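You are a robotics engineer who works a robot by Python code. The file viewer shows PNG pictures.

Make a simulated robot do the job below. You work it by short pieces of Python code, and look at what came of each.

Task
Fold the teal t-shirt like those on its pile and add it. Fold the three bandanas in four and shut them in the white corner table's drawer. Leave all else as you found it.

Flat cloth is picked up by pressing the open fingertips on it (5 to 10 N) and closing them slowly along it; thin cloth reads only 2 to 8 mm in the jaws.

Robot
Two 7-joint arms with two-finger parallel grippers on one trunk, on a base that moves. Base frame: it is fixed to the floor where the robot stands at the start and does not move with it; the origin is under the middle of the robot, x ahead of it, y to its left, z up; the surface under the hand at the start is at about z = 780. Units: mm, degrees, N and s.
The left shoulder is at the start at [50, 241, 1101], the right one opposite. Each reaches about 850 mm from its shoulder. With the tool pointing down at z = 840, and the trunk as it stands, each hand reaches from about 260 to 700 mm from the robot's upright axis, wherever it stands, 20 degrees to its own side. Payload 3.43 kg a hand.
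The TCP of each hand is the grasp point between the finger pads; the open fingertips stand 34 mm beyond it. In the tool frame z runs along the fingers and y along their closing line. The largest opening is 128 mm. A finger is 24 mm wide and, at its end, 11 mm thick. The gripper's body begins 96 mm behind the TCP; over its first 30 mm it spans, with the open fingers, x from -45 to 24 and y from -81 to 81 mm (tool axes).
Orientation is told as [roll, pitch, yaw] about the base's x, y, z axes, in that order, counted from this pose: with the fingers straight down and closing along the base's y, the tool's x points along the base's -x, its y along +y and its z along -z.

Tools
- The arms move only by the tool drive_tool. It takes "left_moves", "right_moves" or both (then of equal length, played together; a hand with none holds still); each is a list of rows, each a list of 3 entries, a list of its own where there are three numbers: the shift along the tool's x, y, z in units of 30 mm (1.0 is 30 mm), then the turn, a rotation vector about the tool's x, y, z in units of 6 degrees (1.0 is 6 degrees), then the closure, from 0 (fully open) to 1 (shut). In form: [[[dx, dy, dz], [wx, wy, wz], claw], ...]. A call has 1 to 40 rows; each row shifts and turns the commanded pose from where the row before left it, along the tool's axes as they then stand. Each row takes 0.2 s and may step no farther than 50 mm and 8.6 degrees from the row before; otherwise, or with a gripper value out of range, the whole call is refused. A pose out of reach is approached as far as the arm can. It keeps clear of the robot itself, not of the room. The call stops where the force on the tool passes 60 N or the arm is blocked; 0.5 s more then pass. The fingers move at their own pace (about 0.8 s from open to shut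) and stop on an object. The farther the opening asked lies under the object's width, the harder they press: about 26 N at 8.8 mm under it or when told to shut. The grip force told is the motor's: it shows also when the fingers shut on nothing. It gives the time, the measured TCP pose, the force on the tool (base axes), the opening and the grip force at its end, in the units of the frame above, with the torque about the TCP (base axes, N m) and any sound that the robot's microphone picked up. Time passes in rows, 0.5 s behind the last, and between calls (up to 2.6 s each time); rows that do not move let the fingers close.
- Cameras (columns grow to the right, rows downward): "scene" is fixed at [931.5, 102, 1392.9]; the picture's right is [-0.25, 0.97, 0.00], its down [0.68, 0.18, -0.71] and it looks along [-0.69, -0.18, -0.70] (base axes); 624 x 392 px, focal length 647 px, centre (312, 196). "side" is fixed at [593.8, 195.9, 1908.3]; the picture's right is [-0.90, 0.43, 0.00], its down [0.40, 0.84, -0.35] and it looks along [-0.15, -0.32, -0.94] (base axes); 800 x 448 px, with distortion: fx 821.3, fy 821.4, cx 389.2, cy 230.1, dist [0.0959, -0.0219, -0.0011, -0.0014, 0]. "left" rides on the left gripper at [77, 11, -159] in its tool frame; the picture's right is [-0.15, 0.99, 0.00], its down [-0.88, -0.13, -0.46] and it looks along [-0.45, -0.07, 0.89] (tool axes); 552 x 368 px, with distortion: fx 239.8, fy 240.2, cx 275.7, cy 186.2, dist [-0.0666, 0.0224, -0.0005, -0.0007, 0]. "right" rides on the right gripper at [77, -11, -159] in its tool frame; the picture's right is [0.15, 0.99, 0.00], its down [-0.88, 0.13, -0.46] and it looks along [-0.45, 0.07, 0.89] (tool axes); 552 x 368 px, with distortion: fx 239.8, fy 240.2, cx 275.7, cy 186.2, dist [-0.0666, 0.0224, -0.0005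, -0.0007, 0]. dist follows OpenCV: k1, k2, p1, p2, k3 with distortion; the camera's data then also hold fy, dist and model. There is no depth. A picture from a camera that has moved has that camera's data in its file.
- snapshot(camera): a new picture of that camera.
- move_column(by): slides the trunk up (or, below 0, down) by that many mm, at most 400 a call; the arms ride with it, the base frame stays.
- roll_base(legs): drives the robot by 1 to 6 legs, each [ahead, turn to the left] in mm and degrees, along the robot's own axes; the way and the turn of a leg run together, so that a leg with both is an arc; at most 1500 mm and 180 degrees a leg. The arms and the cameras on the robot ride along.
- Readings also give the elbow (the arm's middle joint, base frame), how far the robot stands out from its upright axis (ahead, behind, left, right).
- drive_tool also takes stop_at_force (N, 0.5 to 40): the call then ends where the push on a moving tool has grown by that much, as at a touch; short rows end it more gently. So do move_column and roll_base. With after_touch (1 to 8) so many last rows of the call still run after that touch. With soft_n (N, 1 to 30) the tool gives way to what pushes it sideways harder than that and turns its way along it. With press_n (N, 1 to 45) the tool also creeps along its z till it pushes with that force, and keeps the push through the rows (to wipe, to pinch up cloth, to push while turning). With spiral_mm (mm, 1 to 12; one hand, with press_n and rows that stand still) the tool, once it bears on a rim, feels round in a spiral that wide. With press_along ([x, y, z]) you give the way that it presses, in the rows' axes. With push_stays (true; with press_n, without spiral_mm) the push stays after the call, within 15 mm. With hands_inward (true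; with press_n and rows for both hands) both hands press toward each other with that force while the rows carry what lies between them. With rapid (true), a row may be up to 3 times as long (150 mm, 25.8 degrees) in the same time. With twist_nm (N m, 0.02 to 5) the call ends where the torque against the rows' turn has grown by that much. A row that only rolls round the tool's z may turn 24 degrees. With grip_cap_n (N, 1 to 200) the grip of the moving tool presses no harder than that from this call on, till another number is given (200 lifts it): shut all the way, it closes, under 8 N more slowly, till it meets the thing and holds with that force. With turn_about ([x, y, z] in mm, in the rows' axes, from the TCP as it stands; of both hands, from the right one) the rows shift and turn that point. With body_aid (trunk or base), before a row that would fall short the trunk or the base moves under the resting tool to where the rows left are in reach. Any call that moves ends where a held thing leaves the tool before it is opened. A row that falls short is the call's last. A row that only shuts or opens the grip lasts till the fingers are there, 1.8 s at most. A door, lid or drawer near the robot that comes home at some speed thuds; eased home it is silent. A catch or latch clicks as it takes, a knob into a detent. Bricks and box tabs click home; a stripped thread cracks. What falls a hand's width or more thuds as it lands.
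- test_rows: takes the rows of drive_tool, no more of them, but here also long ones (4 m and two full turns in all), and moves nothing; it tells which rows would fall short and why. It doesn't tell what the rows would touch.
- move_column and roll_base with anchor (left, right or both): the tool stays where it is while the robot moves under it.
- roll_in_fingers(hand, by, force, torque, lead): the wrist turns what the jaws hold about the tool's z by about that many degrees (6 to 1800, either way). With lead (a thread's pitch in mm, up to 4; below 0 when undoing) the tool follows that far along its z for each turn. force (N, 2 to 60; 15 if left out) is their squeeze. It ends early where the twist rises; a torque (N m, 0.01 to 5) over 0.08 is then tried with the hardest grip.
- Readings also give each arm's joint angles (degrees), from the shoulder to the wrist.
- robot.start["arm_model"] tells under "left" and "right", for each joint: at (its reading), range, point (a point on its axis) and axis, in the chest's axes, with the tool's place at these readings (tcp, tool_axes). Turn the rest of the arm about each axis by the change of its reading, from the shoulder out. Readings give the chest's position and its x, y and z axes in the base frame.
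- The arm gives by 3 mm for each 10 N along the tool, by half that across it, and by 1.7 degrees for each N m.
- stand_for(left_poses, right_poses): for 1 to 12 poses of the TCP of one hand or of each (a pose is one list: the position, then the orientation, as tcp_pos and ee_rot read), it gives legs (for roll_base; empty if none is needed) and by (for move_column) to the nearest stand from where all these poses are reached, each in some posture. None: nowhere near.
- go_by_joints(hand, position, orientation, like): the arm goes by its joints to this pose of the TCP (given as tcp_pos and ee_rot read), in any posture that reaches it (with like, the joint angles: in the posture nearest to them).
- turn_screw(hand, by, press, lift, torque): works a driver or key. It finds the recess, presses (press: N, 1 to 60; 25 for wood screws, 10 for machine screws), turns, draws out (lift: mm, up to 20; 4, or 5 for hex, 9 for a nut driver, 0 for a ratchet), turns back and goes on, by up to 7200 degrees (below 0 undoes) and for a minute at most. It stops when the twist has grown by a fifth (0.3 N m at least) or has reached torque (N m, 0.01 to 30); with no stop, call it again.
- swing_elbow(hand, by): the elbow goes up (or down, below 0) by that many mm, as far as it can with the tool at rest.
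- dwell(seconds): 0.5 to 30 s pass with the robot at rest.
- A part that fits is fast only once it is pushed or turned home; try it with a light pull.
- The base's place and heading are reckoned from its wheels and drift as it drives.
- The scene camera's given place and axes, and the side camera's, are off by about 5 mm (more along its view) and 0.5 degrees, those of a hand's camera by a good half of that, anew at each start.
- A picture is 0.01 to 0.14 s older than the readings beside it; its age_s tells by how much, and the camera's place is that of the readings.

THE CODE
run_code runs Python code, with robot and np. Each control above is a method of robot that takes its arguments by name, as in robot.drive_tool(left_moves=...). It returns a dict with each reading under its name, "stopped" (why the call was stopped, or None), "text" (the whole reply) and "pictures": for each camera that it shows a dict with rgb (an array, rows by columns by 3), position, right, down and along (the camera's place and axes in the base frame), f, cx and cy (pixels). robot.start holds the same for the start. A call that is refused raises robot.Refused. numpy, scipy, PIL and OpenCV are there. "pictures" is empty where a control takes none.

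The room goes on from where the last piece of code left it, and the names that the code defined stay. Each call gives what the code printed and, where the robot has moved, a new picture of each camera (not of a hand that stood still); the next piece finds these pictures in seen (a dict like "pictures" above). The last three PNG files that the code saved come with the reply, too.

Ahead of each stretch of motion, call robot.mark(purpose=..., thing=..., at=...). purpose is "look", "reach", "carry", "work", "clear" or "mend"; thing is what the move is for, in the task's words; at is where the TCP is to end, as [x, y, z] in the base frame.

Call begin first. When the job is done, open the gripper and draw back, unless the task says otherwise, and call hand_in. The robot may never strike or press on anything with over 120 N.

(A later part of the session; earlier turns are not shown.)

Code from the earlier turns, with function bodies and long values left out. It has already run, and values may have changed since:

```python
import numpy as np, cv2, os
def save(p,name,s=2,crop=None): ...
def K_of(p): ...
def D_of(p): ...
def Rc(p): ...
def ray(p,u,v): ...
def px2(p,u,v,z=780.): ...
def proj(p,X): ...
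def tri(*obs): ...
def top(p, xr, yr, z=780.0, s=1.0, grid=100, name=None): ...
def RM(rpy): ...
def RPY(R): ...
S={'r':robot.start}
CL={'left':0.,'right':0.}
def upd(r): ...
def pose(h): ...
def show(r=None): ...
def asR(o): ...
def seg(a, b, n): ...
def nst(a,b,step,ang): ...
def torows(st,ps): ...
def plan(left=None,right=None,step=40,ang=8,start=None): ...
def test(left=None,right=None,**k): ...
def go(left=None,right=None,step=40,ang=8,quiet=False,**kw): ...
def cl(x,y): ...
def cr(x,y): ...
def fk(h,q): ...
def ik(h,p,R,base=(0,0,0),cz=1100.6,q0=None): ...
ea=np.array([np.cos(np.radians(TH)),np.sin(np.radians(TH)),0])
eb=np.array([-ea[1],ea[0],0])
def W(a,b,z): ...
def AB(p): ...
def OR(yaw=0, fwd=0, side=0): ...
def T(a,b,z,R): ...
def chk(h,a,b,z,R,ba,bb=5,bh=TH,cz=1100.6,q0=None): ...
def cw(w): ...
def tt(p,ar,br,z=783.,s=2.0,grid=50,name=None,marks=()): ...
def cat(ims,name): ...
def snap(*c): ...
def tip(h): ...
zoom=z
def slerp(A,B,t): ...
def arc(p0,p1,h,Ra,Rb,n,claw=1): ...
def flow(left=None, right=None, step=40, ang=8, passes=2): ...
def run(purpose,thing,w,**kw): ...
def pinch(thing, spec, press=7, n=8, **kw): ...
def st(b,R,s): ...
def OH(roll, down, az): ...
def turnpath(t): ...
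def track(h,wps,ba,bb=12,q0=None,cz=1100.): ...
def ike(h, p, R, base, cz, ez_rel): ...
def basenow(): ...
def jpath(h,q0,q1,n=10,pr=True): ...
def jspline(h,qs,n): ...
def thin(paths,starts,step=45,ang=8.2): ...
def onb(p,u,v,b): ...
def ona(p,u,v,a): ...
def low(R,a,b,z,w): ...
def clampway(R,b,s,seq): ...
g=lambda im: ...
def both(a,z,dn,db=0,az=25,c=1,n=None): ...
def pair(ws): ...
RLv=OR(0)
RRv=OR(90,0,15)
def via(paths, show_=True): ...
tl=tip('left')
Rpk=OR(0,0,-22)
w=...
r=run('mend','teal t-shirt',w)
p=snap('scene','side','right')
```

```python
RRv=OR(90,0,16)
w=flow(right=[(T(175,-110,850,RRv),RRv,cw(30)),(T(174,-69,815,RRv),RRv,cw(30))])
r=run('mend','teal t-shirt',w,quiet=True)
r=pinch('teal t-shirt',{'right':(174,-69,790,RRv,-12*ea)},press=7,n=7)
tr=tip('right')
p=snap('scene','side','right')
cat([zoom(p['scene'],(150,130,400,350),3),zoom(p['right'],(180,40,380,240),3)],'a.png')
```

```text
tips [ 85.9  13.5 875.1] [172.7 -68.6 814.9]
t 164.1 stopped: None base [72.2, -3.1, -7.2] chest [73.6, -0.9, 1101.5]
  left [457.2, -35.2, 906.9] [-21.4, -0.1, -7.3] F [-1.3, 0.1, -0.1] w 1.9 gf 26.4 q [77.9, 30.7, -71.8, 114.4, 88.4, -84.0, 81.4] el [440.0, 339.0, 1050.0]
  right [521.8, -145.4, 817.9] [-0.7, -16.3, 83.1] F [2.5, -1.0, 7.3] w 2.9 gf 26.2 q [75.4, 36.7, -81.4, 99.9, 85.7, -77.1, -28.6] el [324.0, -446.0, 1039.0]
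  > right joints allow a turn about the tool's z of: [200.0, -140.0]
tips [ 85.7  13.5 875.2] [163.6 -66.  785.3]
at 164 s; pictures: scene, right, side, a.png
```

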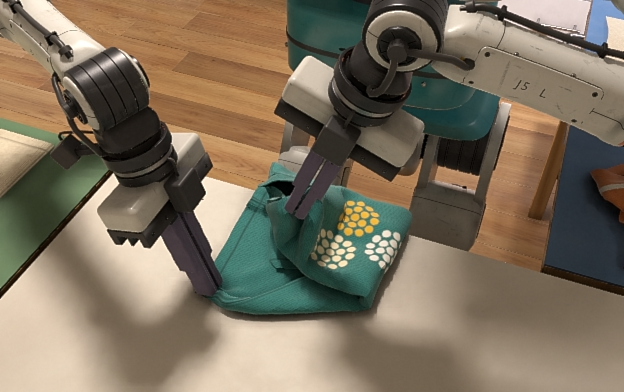

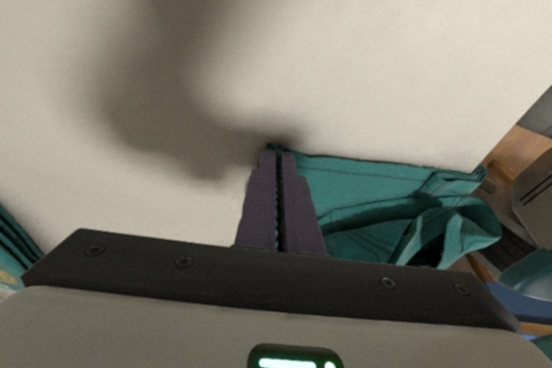

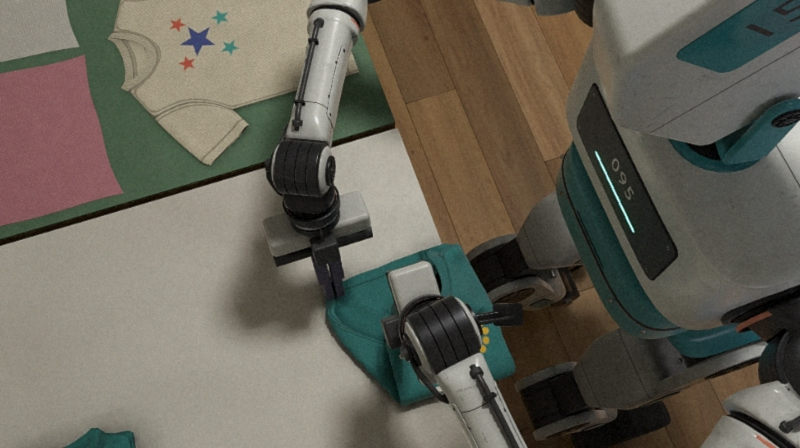

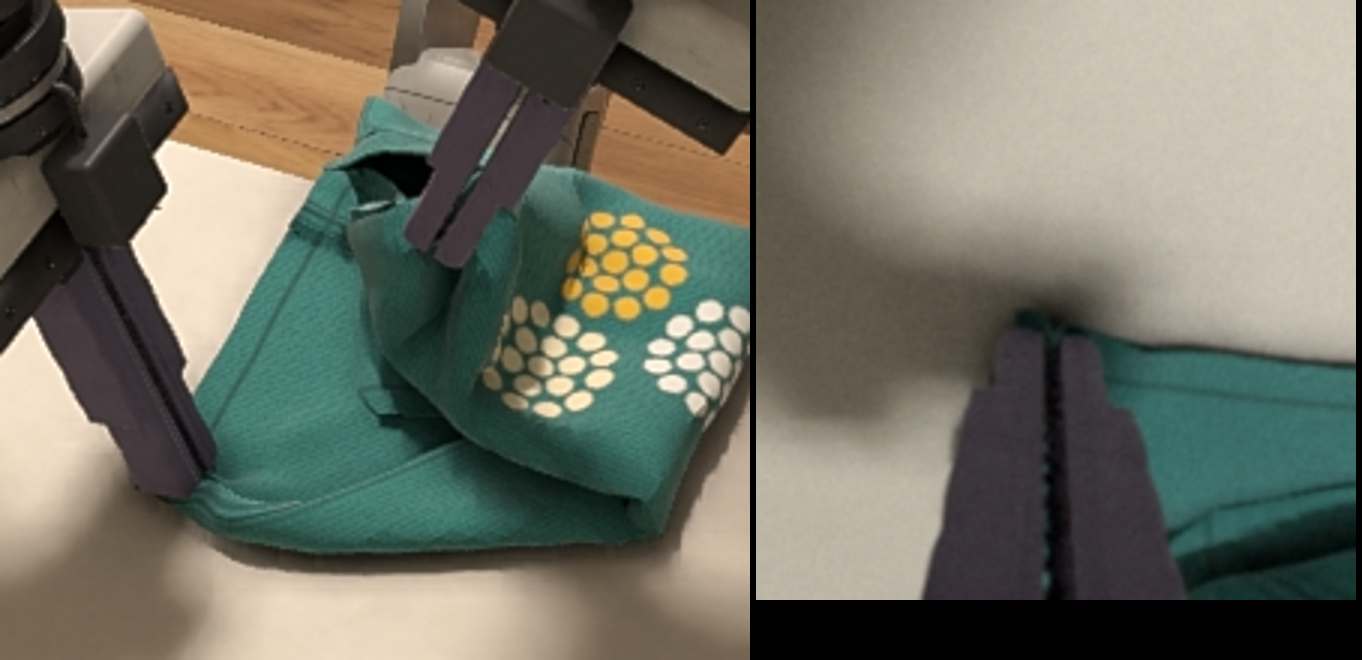

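```python
RRf=OR(90,0,18)
r=run('mend','teal t-shirt',dict(right=arc(tr,(72,-69,799),30,pose('right')[1],RRf,14)))
p=snap('scene','side','right')
cat([zoom(p['scene'],(170,140,420,340),4),zoom(p['right'],(150,60,450,260),3)],'a.png')
cat([tt(p['side'],(-60,200),(-130,150),z=787,s=3,grid=20)],'b.png')
```

```text
t 167.2 stopped: None base [72.2, -3.1, -7.2] chest [73.9, -1.0, 1101.5]
  left [457.4, -35.3, 906.9] [-21.4, -0.1, -7.3] F [-0.8, 0.1, 0.2] w 1.9 gf 26.2 q [77.9, 30.7, -71.7, 114.4, 88.4, -84.0, 81.4] el [440.0, 339.0, 1050.0]
  right [429.5, -138.5, 828.7] [0.8, -17.7, 82.7] F [1.4, -0.1, 2.2] w 2.9 gf 25.5 q [72.9, 45.3, -80.2, 121.0, 84.0, -77.1, -16.0] el [289.0, -479.0, 1036.0]
  > right joints allow a turn about the tool's z of: [190.0, -150.0]
tips [ 85.9  13.5 875.2] [ 70.4 -69.6 796.3]
at 167 s; pictures: scene, right, side, a.png, b.png
```

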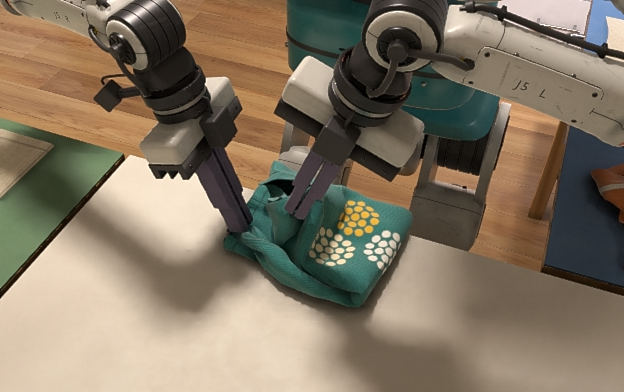

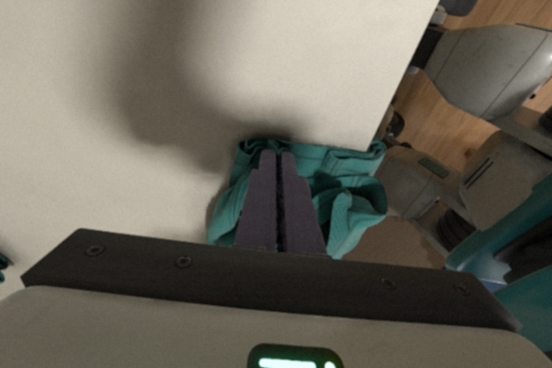

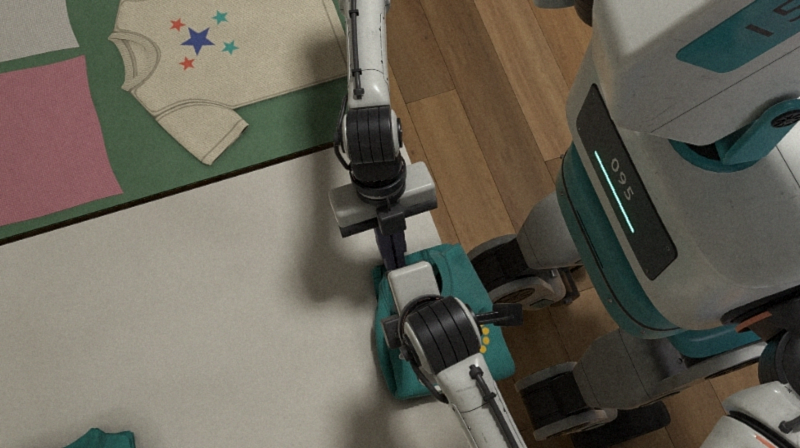

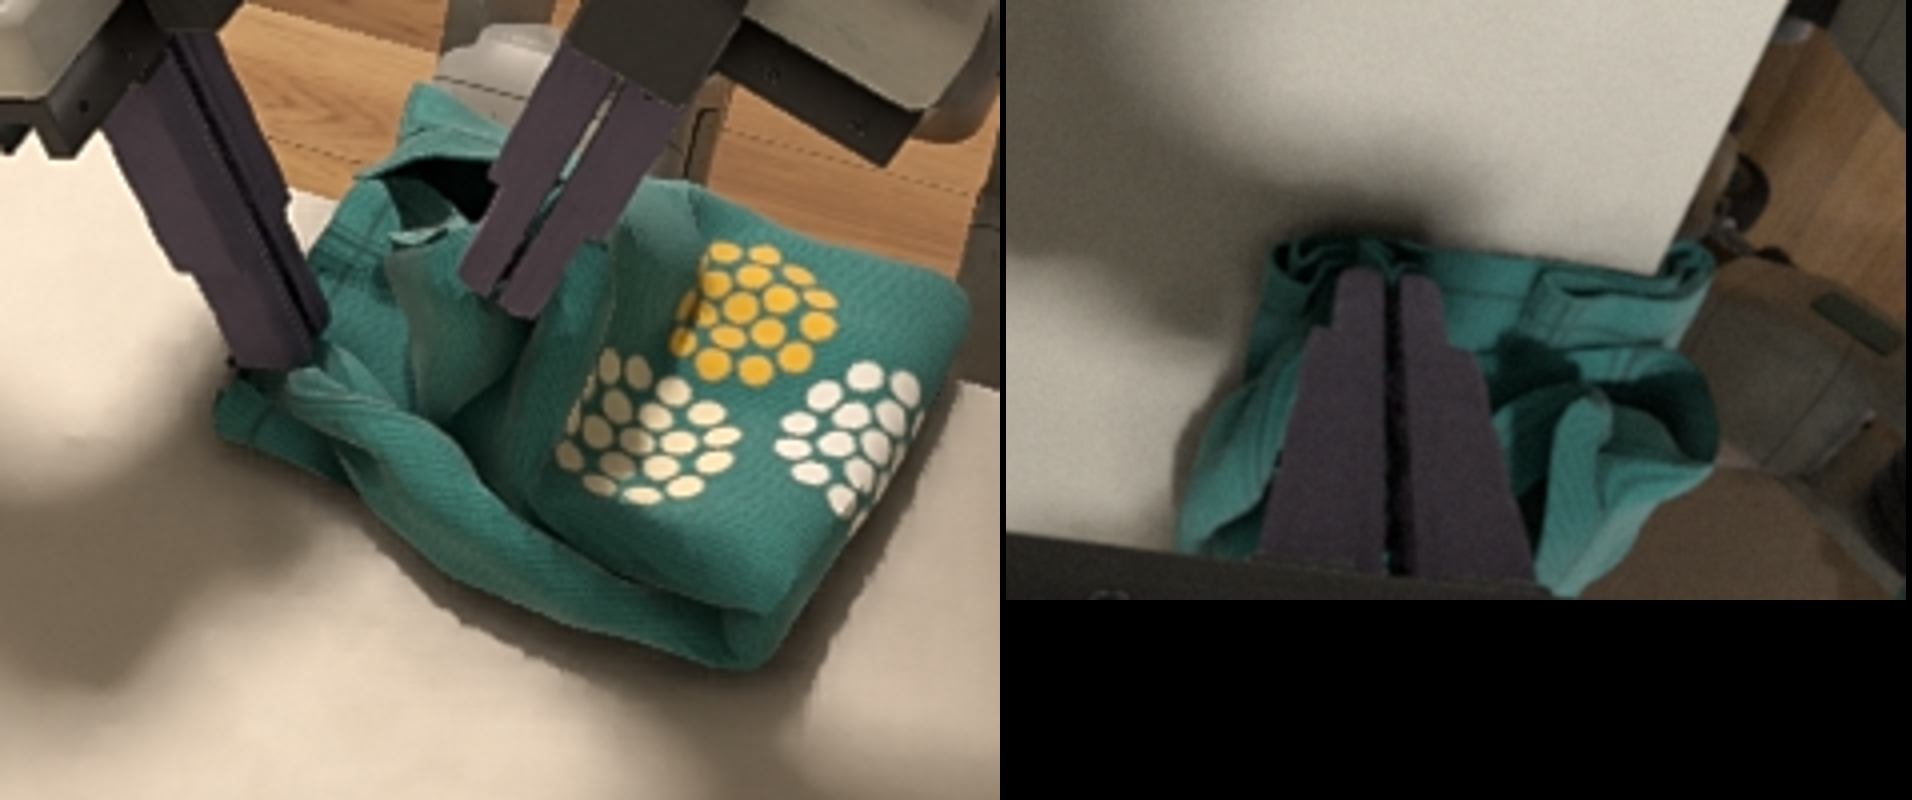

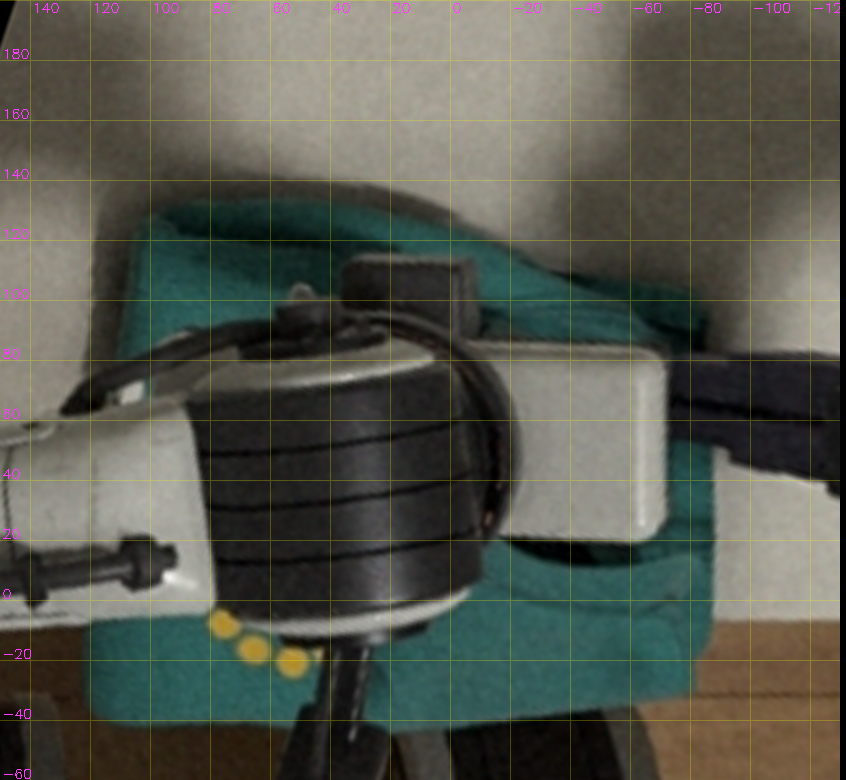

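```python
Rpk2=OR(0,0,-25)
r=run('mend','teal t-shirt',dict(left=[(T(84,30,905,Rpk2),Rpk2,1,3),(T(82,52,925,Rpk2),Rpk2,1,3),(None,None,1,3)],right=[None,(T(72,-74,801,RRf),RRf,1,3),(T(76,-76,798,RRf),RRf,1,3)]))
p=snap('scene','side','right')
cat([zoom(p['scene'],(170,110,420,340),4),zoom(p['right'],(150,60,450,260),3)],'a.png')
```

```text
t 171.9 stopped: None base [72.1, -3.1, -7.2] chest [74.0, -1.0, 1101.5]
  left [458.5, 5.4, 955.5] [-24.8, 0.0, -6.8] F [0.4, -0.6, -0.3] w 1.9 gf 26.6 q [79.7, 39.1, -64.6, 118.0, 96.8, -86.0, 78.4] el [423.0, 381.9, 1065.0]
  right [433.9, -146.2, 830.2] [-0.3, -18.2, 83.1] F [-1.6, 1.0, 0.5] w 2.9 gf 25.8 q [72.7, 46.8, -79.7, 121.2, 83.9, -76.5, -17.7] el [283.0, -484.0, 1038.0]
  > left joints allow a turn about the tool's z of: [250.0, -90.0]
  > right joints allow a turn about the tool's z of: [190.0, -150.0]
tips [ 82.1  52.1 924.6] [ 76.2 -76.5 797.9]
at 172 s; pictures: scene, right, left, side, a.png
```

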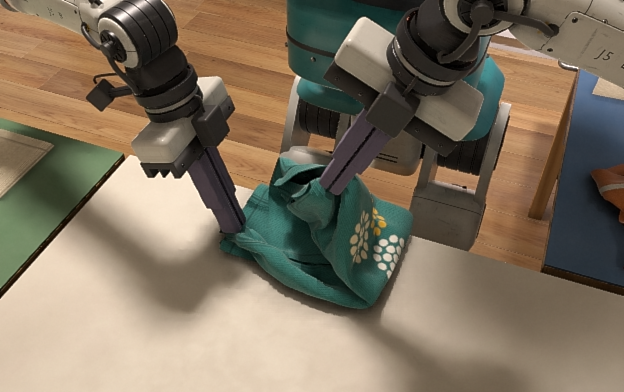

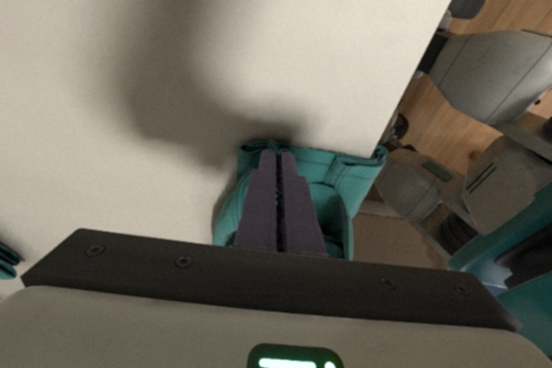

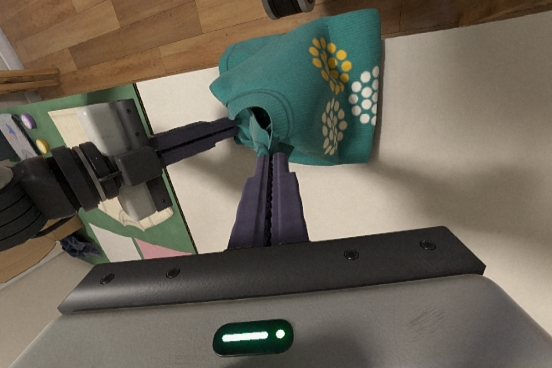

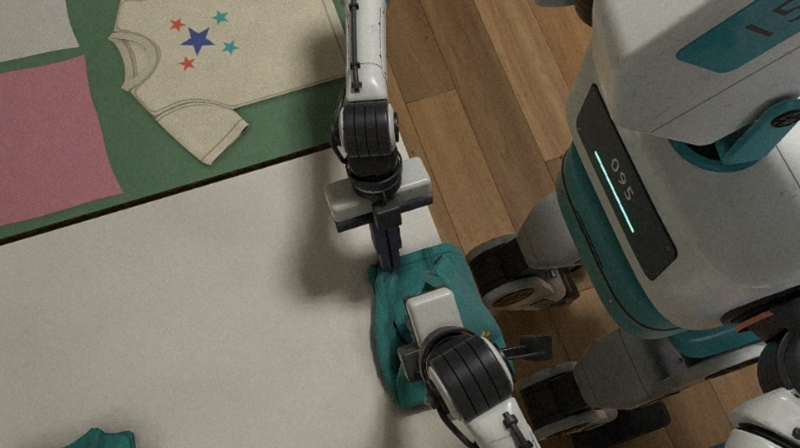

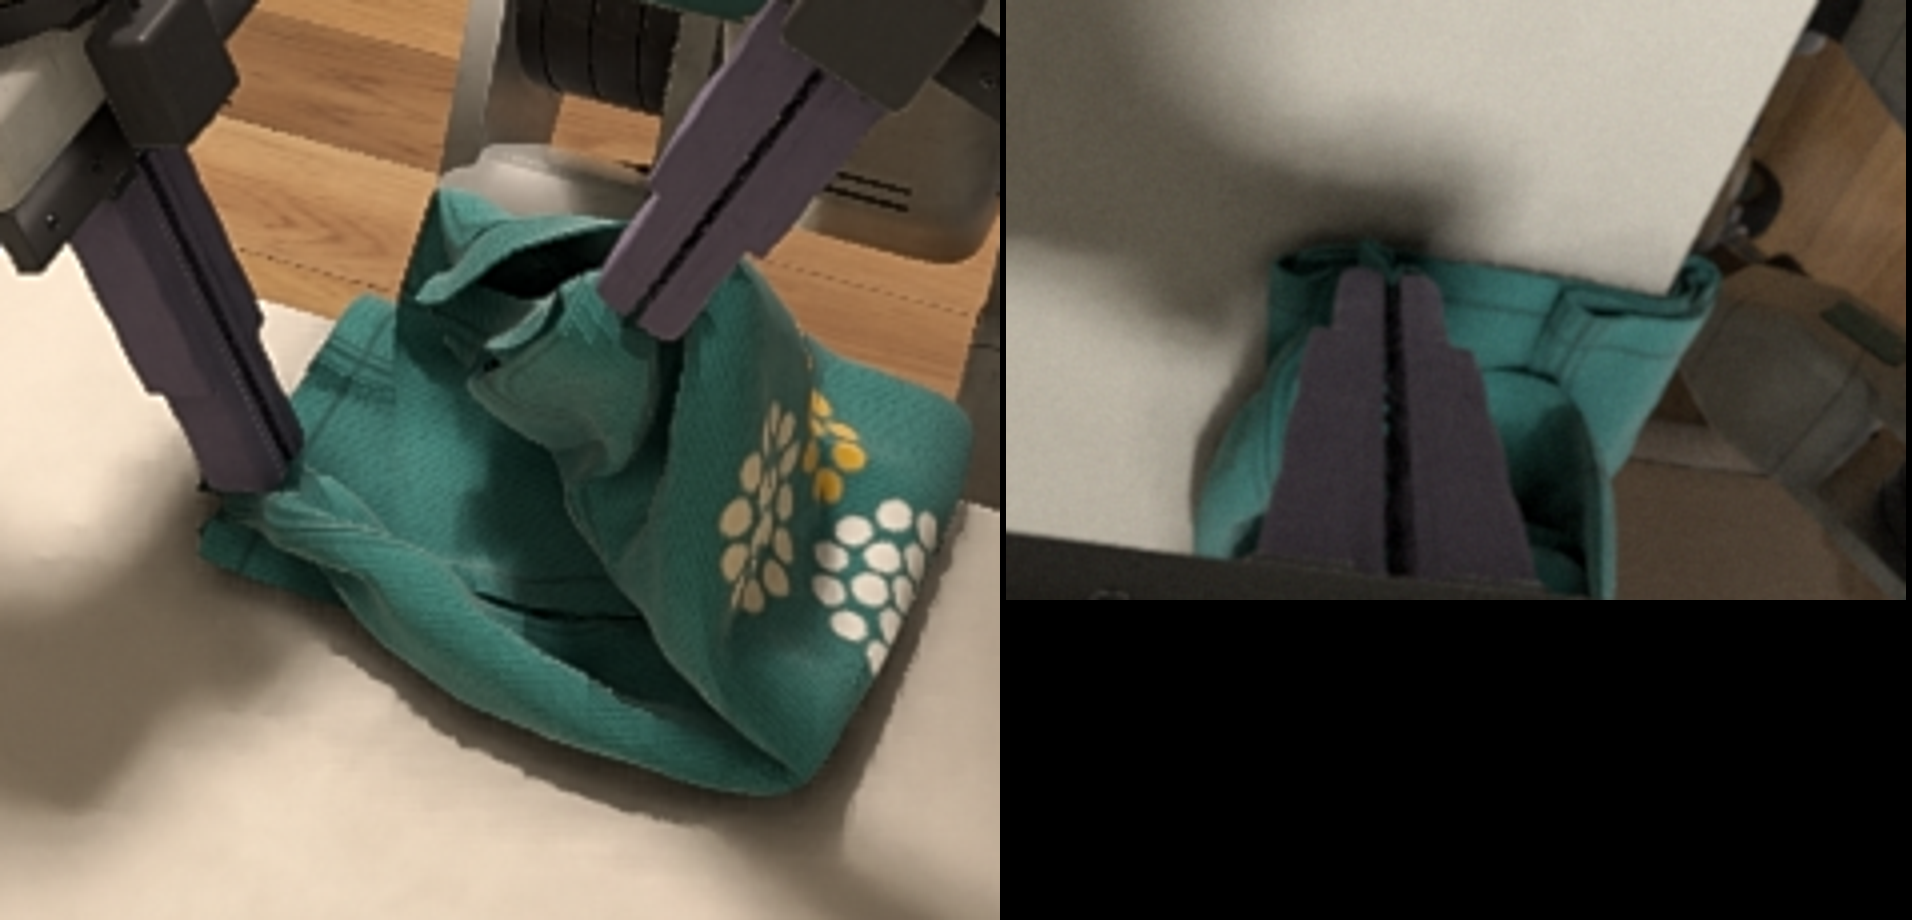

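```python
RRw=OR(90,-12,16)
r=run('mend','teal t-shirt',dict(right=[(T(68,-74,799,RRw),RRw,cw(20),3),(T(66,-74,798,RRw),RRw,cw(22),2),(T(26,-73,797,RRw),RRw,cw(22),7),(T(40,-100,840,OR(90,0,25)),OR(90,0,25),cw(40),3),(T(90,-110,850,OR(90,0,35)),OR(90,0,35),cw(70),3)]))
p=snap('scene','side','right')
cat([zoom(p['scene'],(190,130,420,330),4),zoom(p['right'],(170,100,420,270),4)],'a.png')
cat([tt(p['side'],(-60,200),(-130,150),z=787,s=3,grid=20)],'b.png')
```

```text
t 176.1 stopped: None base [72.1, -3.1, -7.2] chest [73.9, -1.0, 1101.6]
  left [458.4, 5.3, 955.4] [-24.9, 0.0, -6.8] F [0.2, 0.5, 0.6] w 1.9 gf 26.1 q [79.6, 39.1, -64.6, 118.0, 96.8, -86.0, 78.4] el [423.0, 381.9, 1065.0]
  right [442.5, -189.7, 877.9] [0.1, -35.0, 83.1] F [-2.0, 1.0, -0.2] w 69.8 gf 0.0 q [69.3, 63.1, -71.7, 119.3, 103.4, -66.3, -39.7] el [209.0, -531.0, 1052.0]
  > right joints allow a turn about the tool's z of: [210.0, -130.0]
tips [ 82.   52.  924.6] [  89.8 -109.7  850. ]
at 176 s; pictures: scene, right, side, a.png, b.png
```

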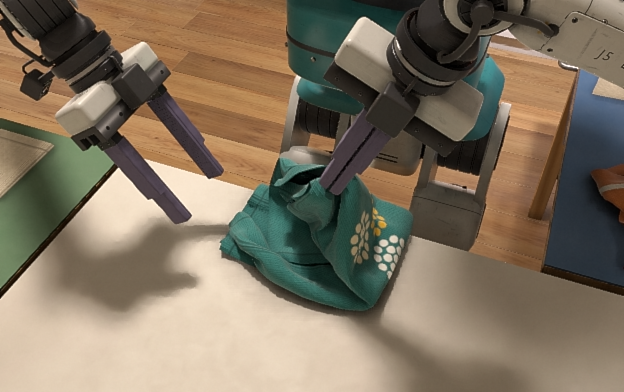

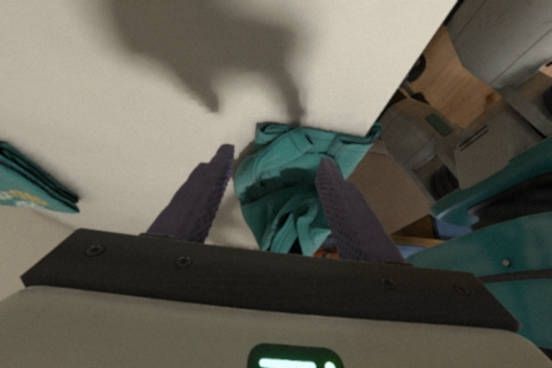

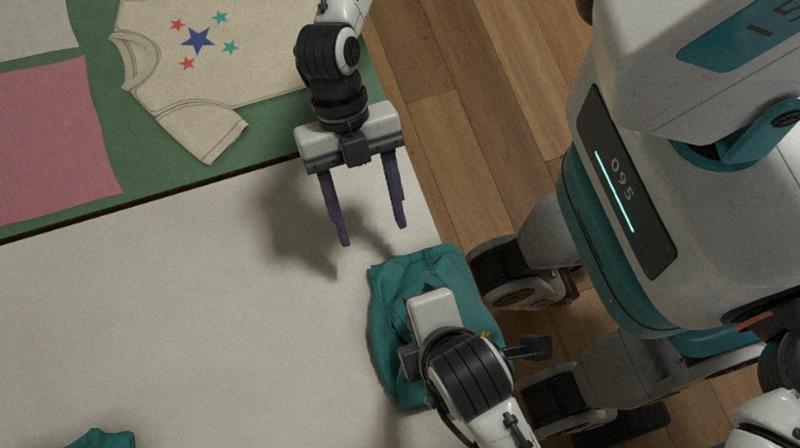

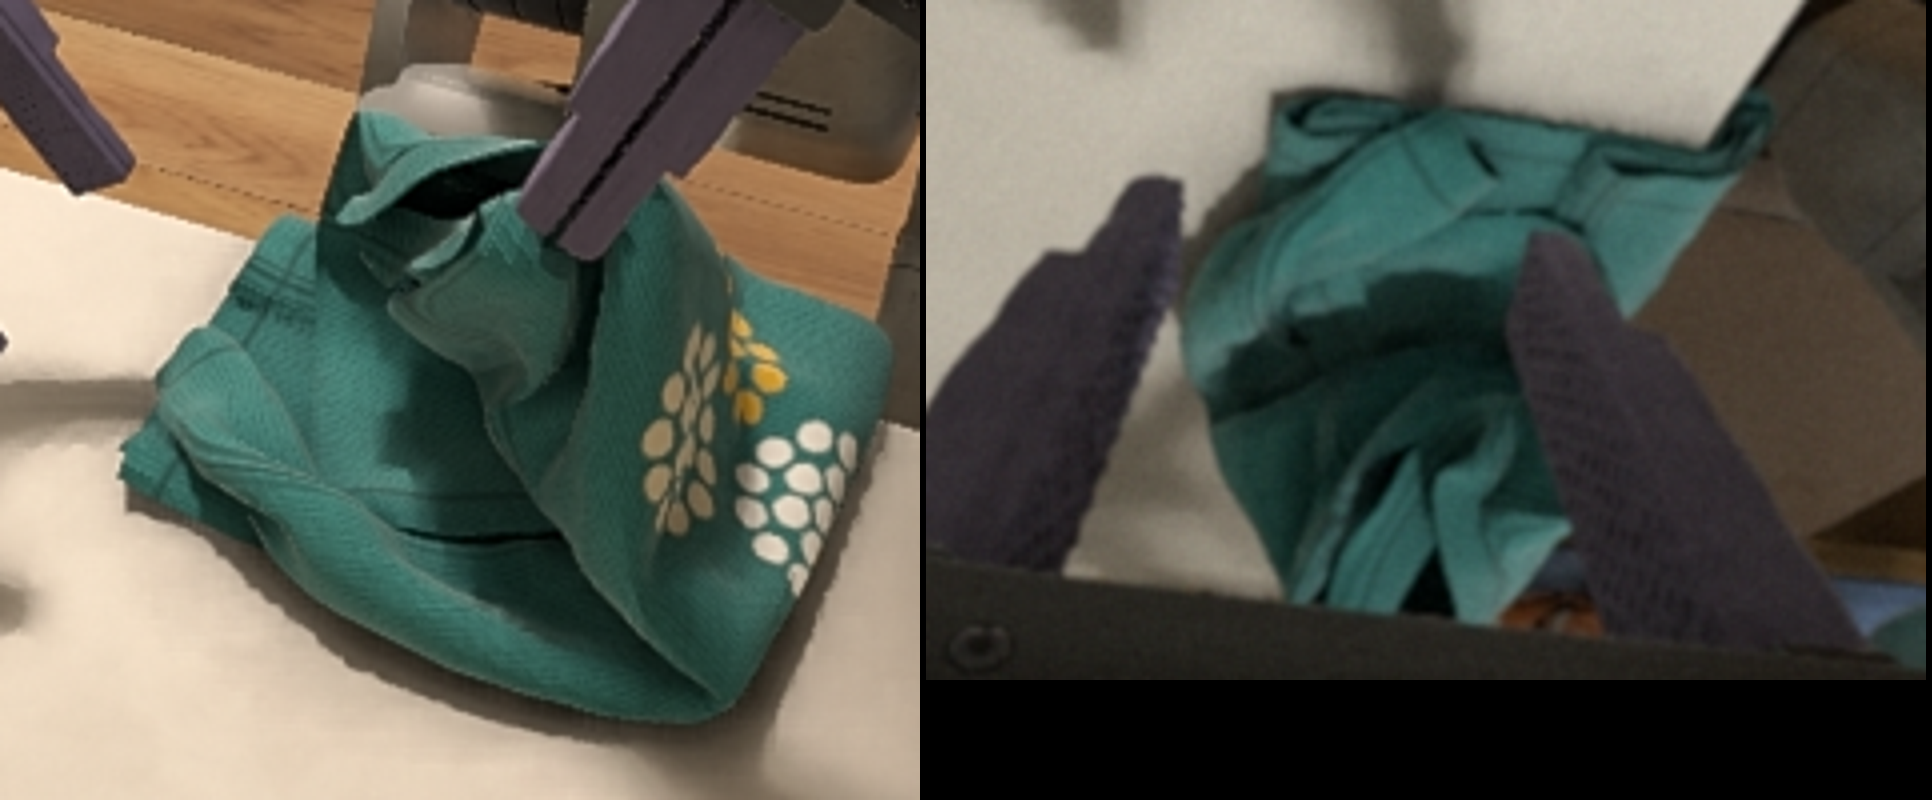

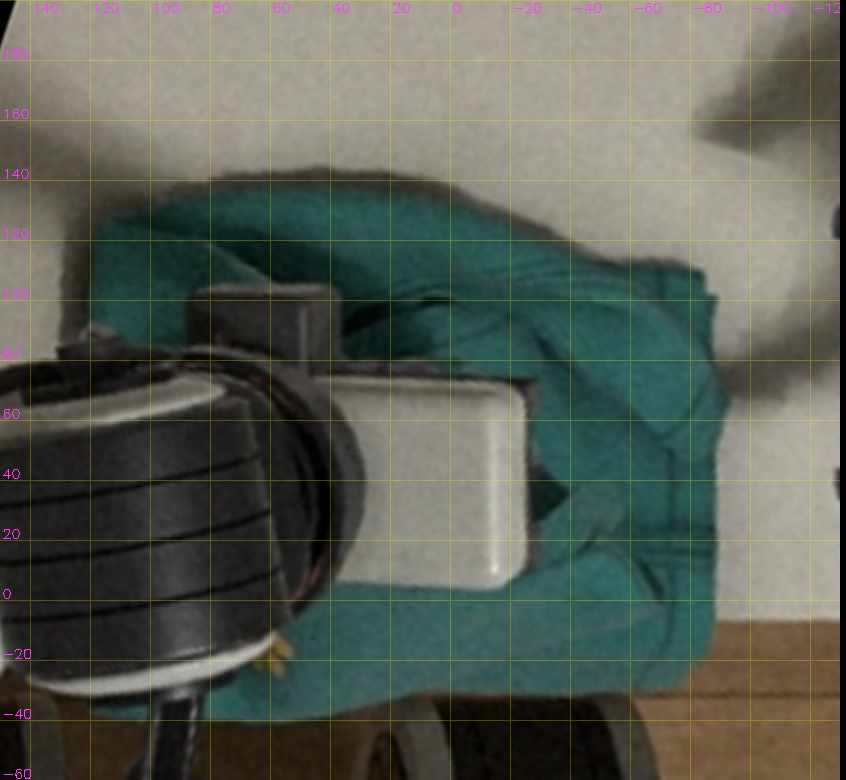

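```python
Rs=OR(90,0,33)
r=run('mend','teal t-shirt',dict(right=[(T(128,-40,838,Rs),Rs,1,3),(T(126,16,826,Rs),Rs,1,3),(T(124,18,804,Rs),Rs,1,3),(T(78,18,802,Rs),Rs,1,7),(T(76,14,815,Rs),Rs,1,2),(T(90,-80,845,Rs),Rs,cw(60),4)]))
p=snap('scene','side','right')
cat([zoom(p['scene'],(190,130,420,330),4),zoom(p['right'],(170,100,420,270),4)],'a.png')
cat([tt(p['side'],(-60,200),(-130,150),z=787,s=3,grid=20)],'b.png')
```

```text
t 181.8 stopped: None base [72.2, -3.1, -7.2] chest [74.0, -1.0, 1100.7]
  left [458.4, 5.4, 955.4] [-24.8, 0.0, -6.8] F [0.3, -0.3, 1.2] w 1.9 gf 25.6 q [79.7, 39.1, -64.5, 118.0, 96.9, -86.1, 78.4] el [423.0, 382.0, 1064.0]
  right [445.6, -159.1, 873.3] [0.2, -32.9, 82.7] F [-0.9, 1.8, -0.1] w 59.8 gf 0.1 q [71.3, 57.1, -73.8, 119.9, 98.3, -66.7, -31.7] el [238.0, -516.0, 1047.0]
  > right joints allow a turn about the tool's z of: [200.0, -140.0]
tips [ 82.   52.1 924.5] [ 89.2 -80.  844.8]
at 182 s; pictures: scene, right, side, a.png, b.png
```

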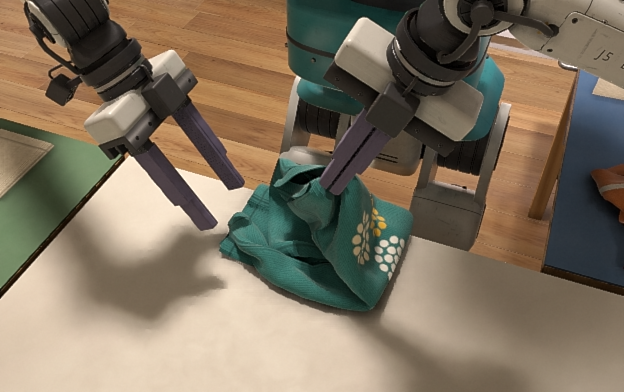

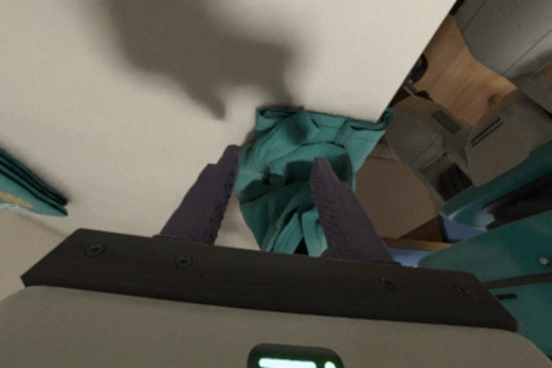

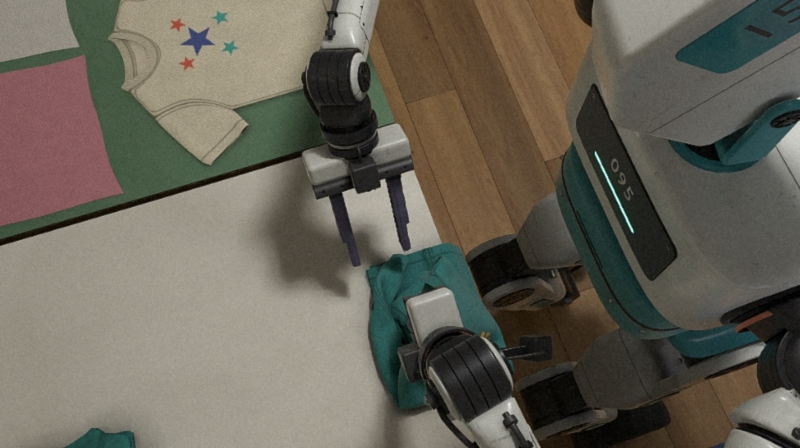

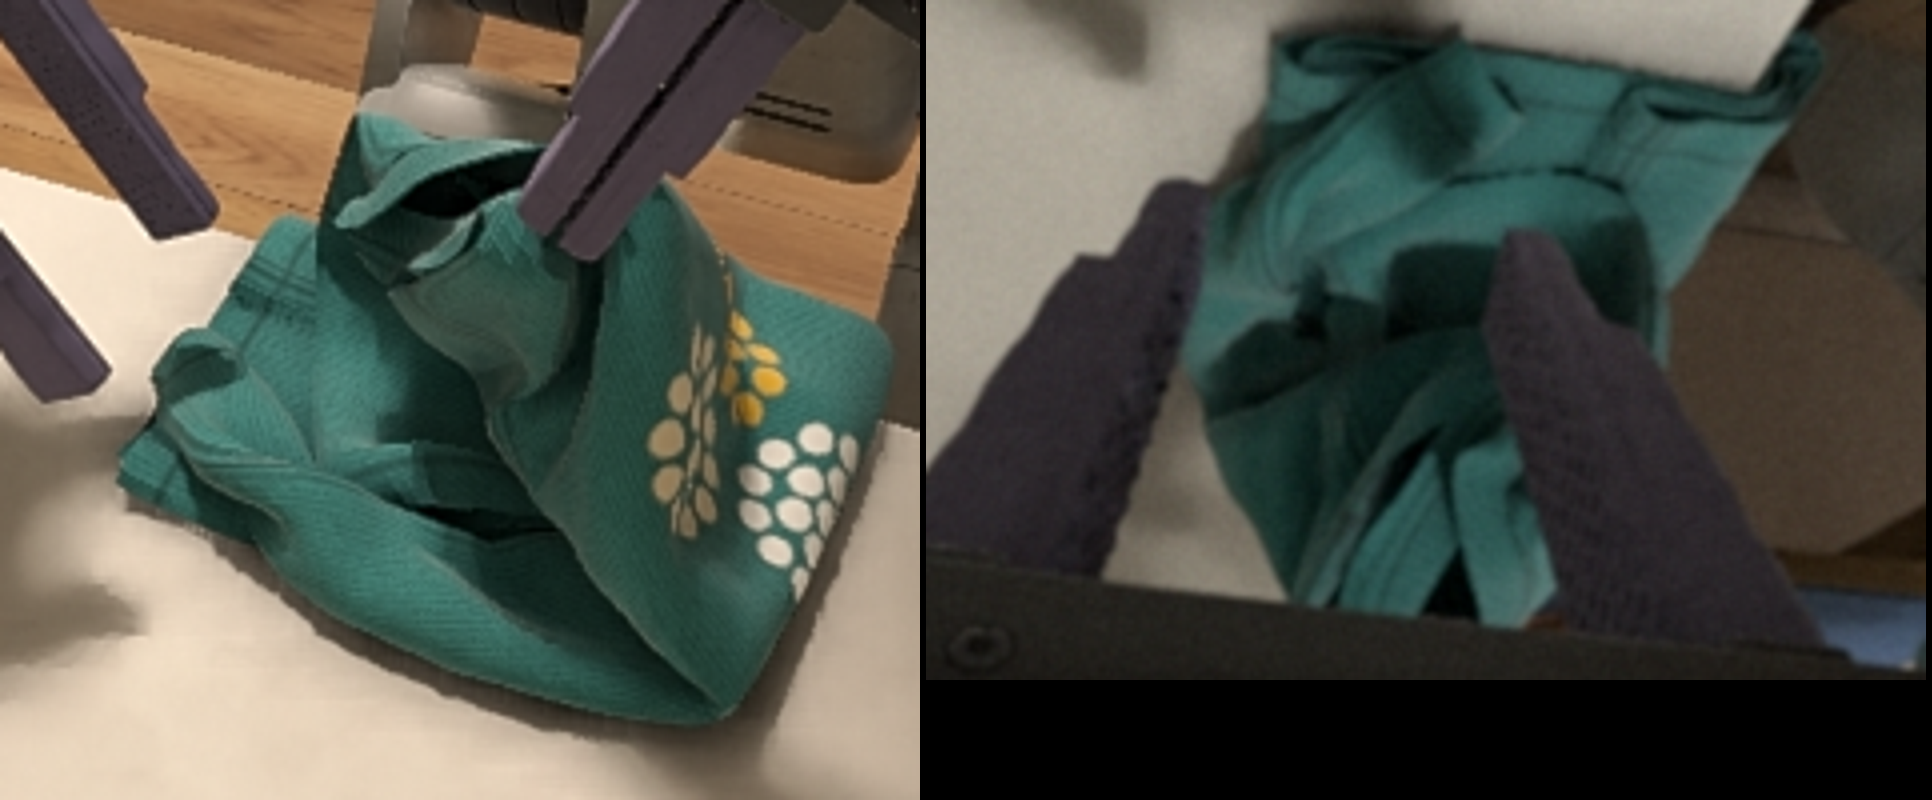

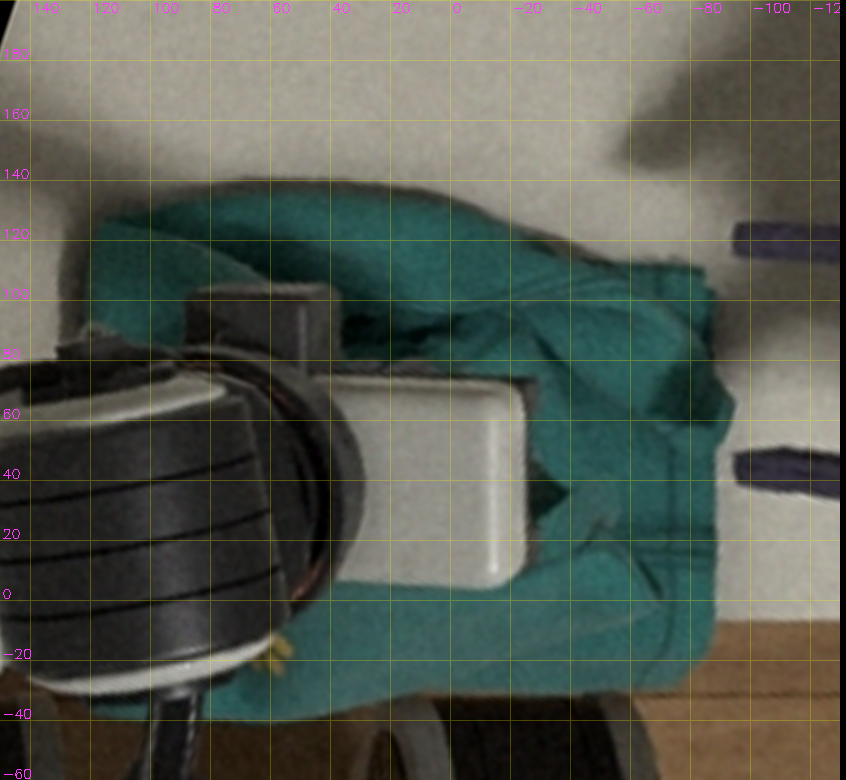

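```python
Rs=OR(90,0,14)
r=run('mend','teal t-shirt',dict(right=[(T(118,-40,825,Rs),Rs,1,3),(T(114,-30,796,Rs),Rs,1,3),(T(80,-32,794,Rs),Rs,1,5),(T(32,-42,795,Rs),Rs,1,7),(T(30,-50,812,Rs),Rs,1,2),(T(80,-105,850,OR(90,0,28)),OR(90,0,28),cw(70),4)]))
p=snap('scene','side','right')
cat([zoom(p['scene'],(190,130,420,330),4),zoom(p['right'],(170,100,420,270),4)],'a.png')
cat([tt(p['side'],(-60,200),(-130,150),z=787,s=3,grid=20)],'b.png')
```

```text
t 188.0 stopped: None base [72.1, -3.1, -7.2] chest [74.0, -1.0, 1101.2]
  left [458.4, 5.3, 955.4] [-24.9, 0.0, -6.8] F [1.0, -0.6, -0.9] w 1.9 gf 25.5 q [79.7, 39.1, -64.6, 118.0, 96.8, -86.0, 78.4] el [423.0, 382.0, 1065.0]
  right [433.7, -179.9, 879.4] [-0.5, -27.9, 83.2] F [-1.3, -0.8, 0.2] w 70.1 gf 0.0 q [75.3, 59.4, -75.6, 122.7, 97.7, -70.7, -29.7] el [231.0, -523.0, 1062.0]
  > right joints allow a turn about the tool's z of: [200.0, -140.0]
tips [ 82.   52.  924.6] [  80.2 -104.6  849.4]
at 188 s; pictures: scene, right, side, a.png, b.png
```

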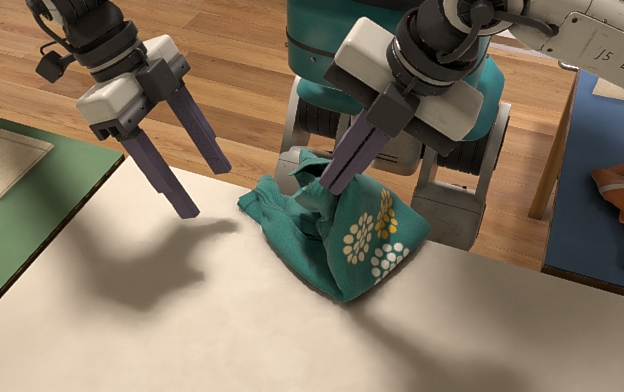

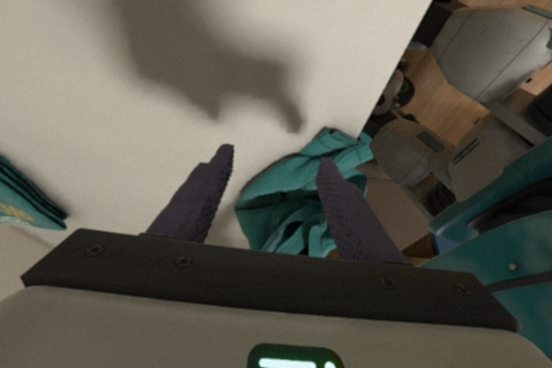

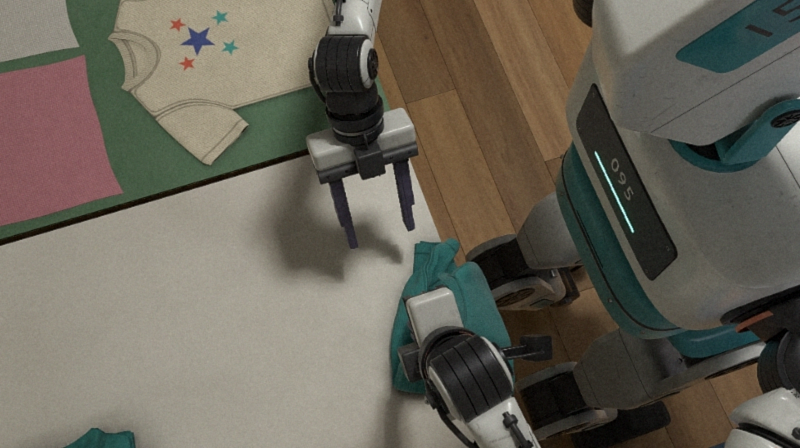

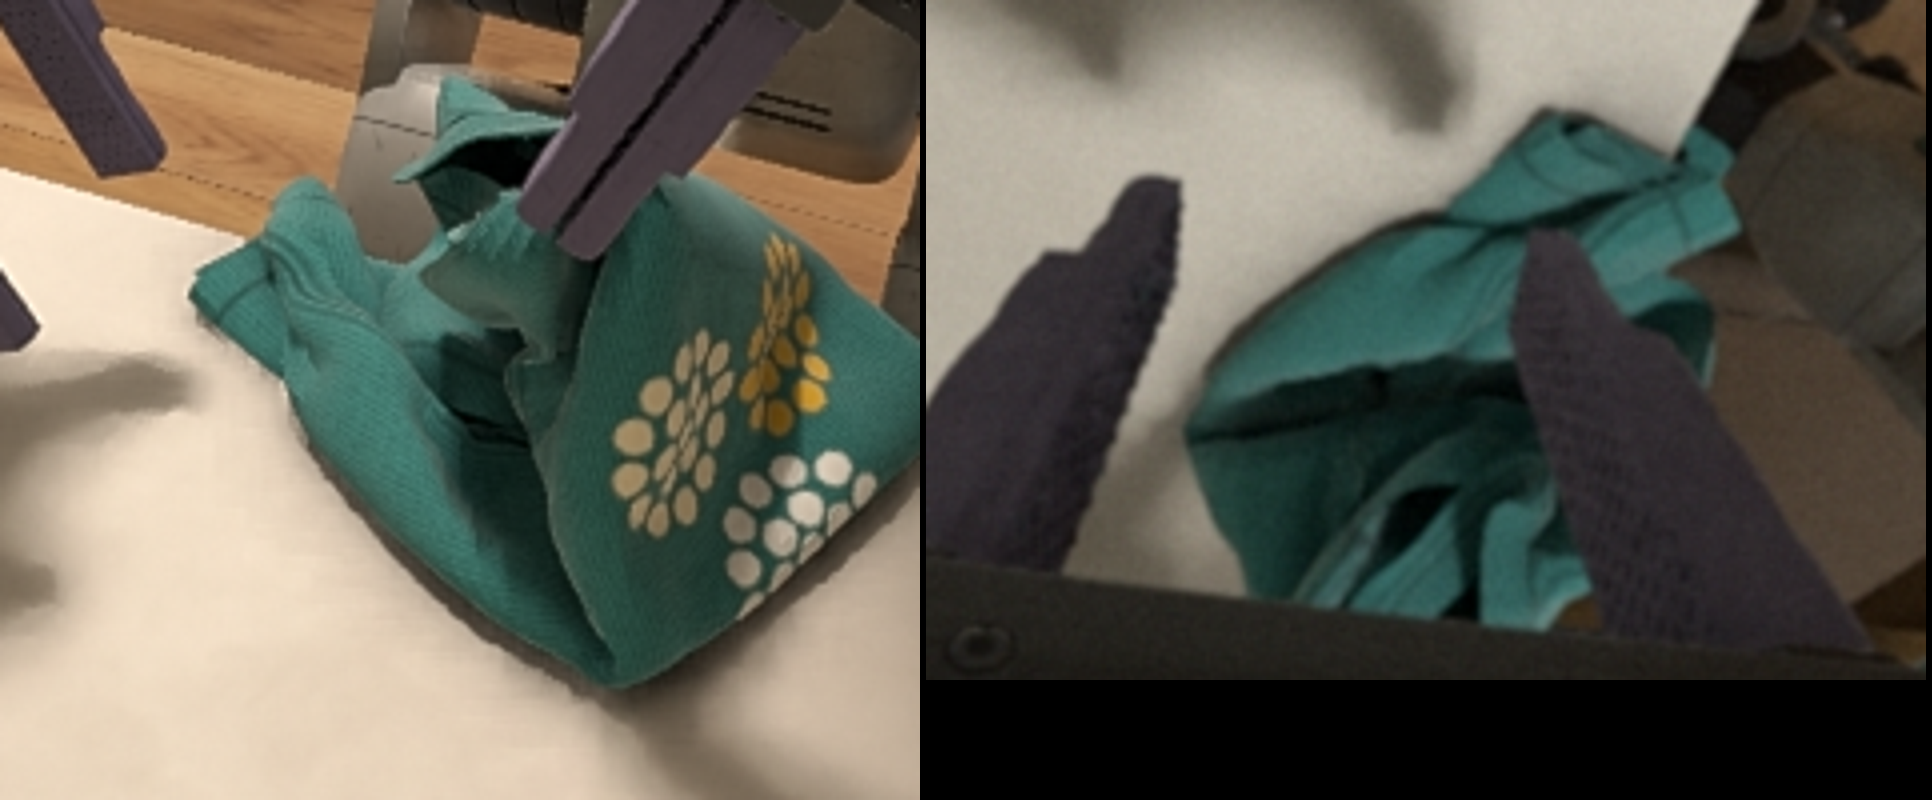

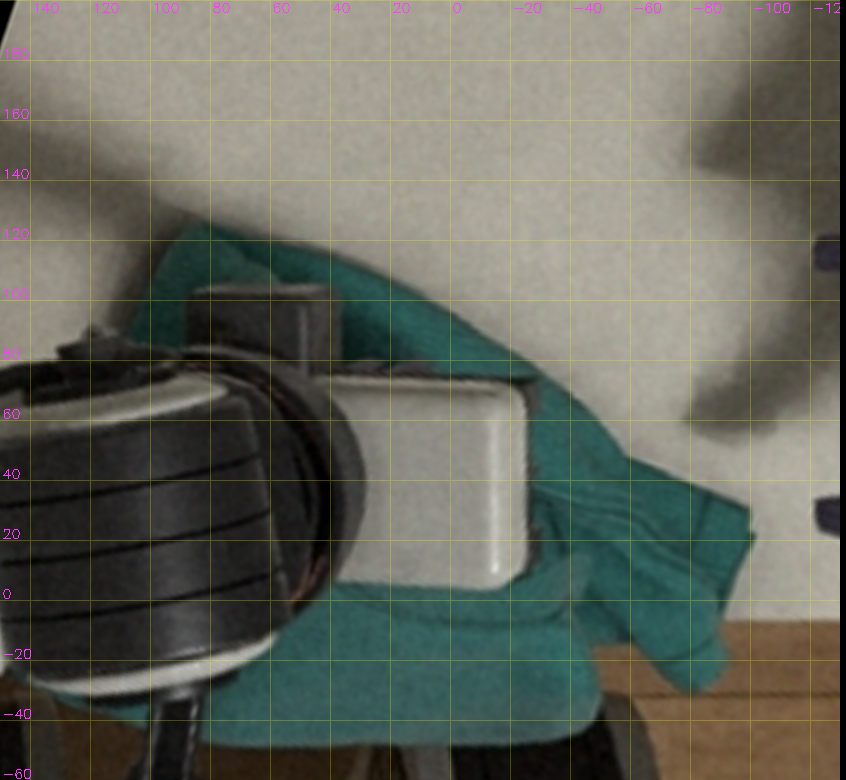

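```python
Rs=OR(66,0,0)
w=flow(right=[(T(40,-90,830,OR(72,0,8)),OR(72,0,8),cw(20)),(T(27,-78,812,Rs),Rs,1),(T(27,-78,793,Rs),Rs,1,2)])
r=run('mend','teal t-shirt',w,quiet=True)
r=go(right=[(None,None,None,5)],press_n=8);print(tip('right'))
p=snap('scene','side','right','left')
cat([zoom(p['scene'],(190,110,450,330),3),zoom(p['right'],(150,60,450,270),3)],'a.png')
cat([zoom(p['left'],(150,0,450,250),3),tt(p['side'],(-80,200),(-130,150),z=787,s=2.6,grid=20)],'b.png')
```

```text
tips [ 82.   52.  924.6] [ 26.2 -78.  792.9]
t 191.5 stopped: None base [72.1, -3.1, -7.2] chest [73.9, -1.0, 1101.2]
  left [458.4, 5.3, 955.4] [-24.9, 0.0, -6.8] F [0.3, 1.4, 0.4] w 1.9 gf 25.9 q [79.7, 39.1, -64.6, 118.0, 96.8, -86.0, 78.4] el [423.0, 382.0, 1065.0]
  right [385.5, -131.3, 820.9] [0.4, 0.0, 59.4] F [0.6, -0.8, 3.3] w 0.0 gf 19.9 q [80.2, 32.8, -89.3, 124.9, 81.0, -90.7, 25.6] el [341.0, -429.0, 1055.0]
  > right joints allow a turn about the tool's z of: [150.0, -200.0]
[ 26.  -78.1 786.9]
at 192 s; pictures: scene, right, side, a.png, b.png
```

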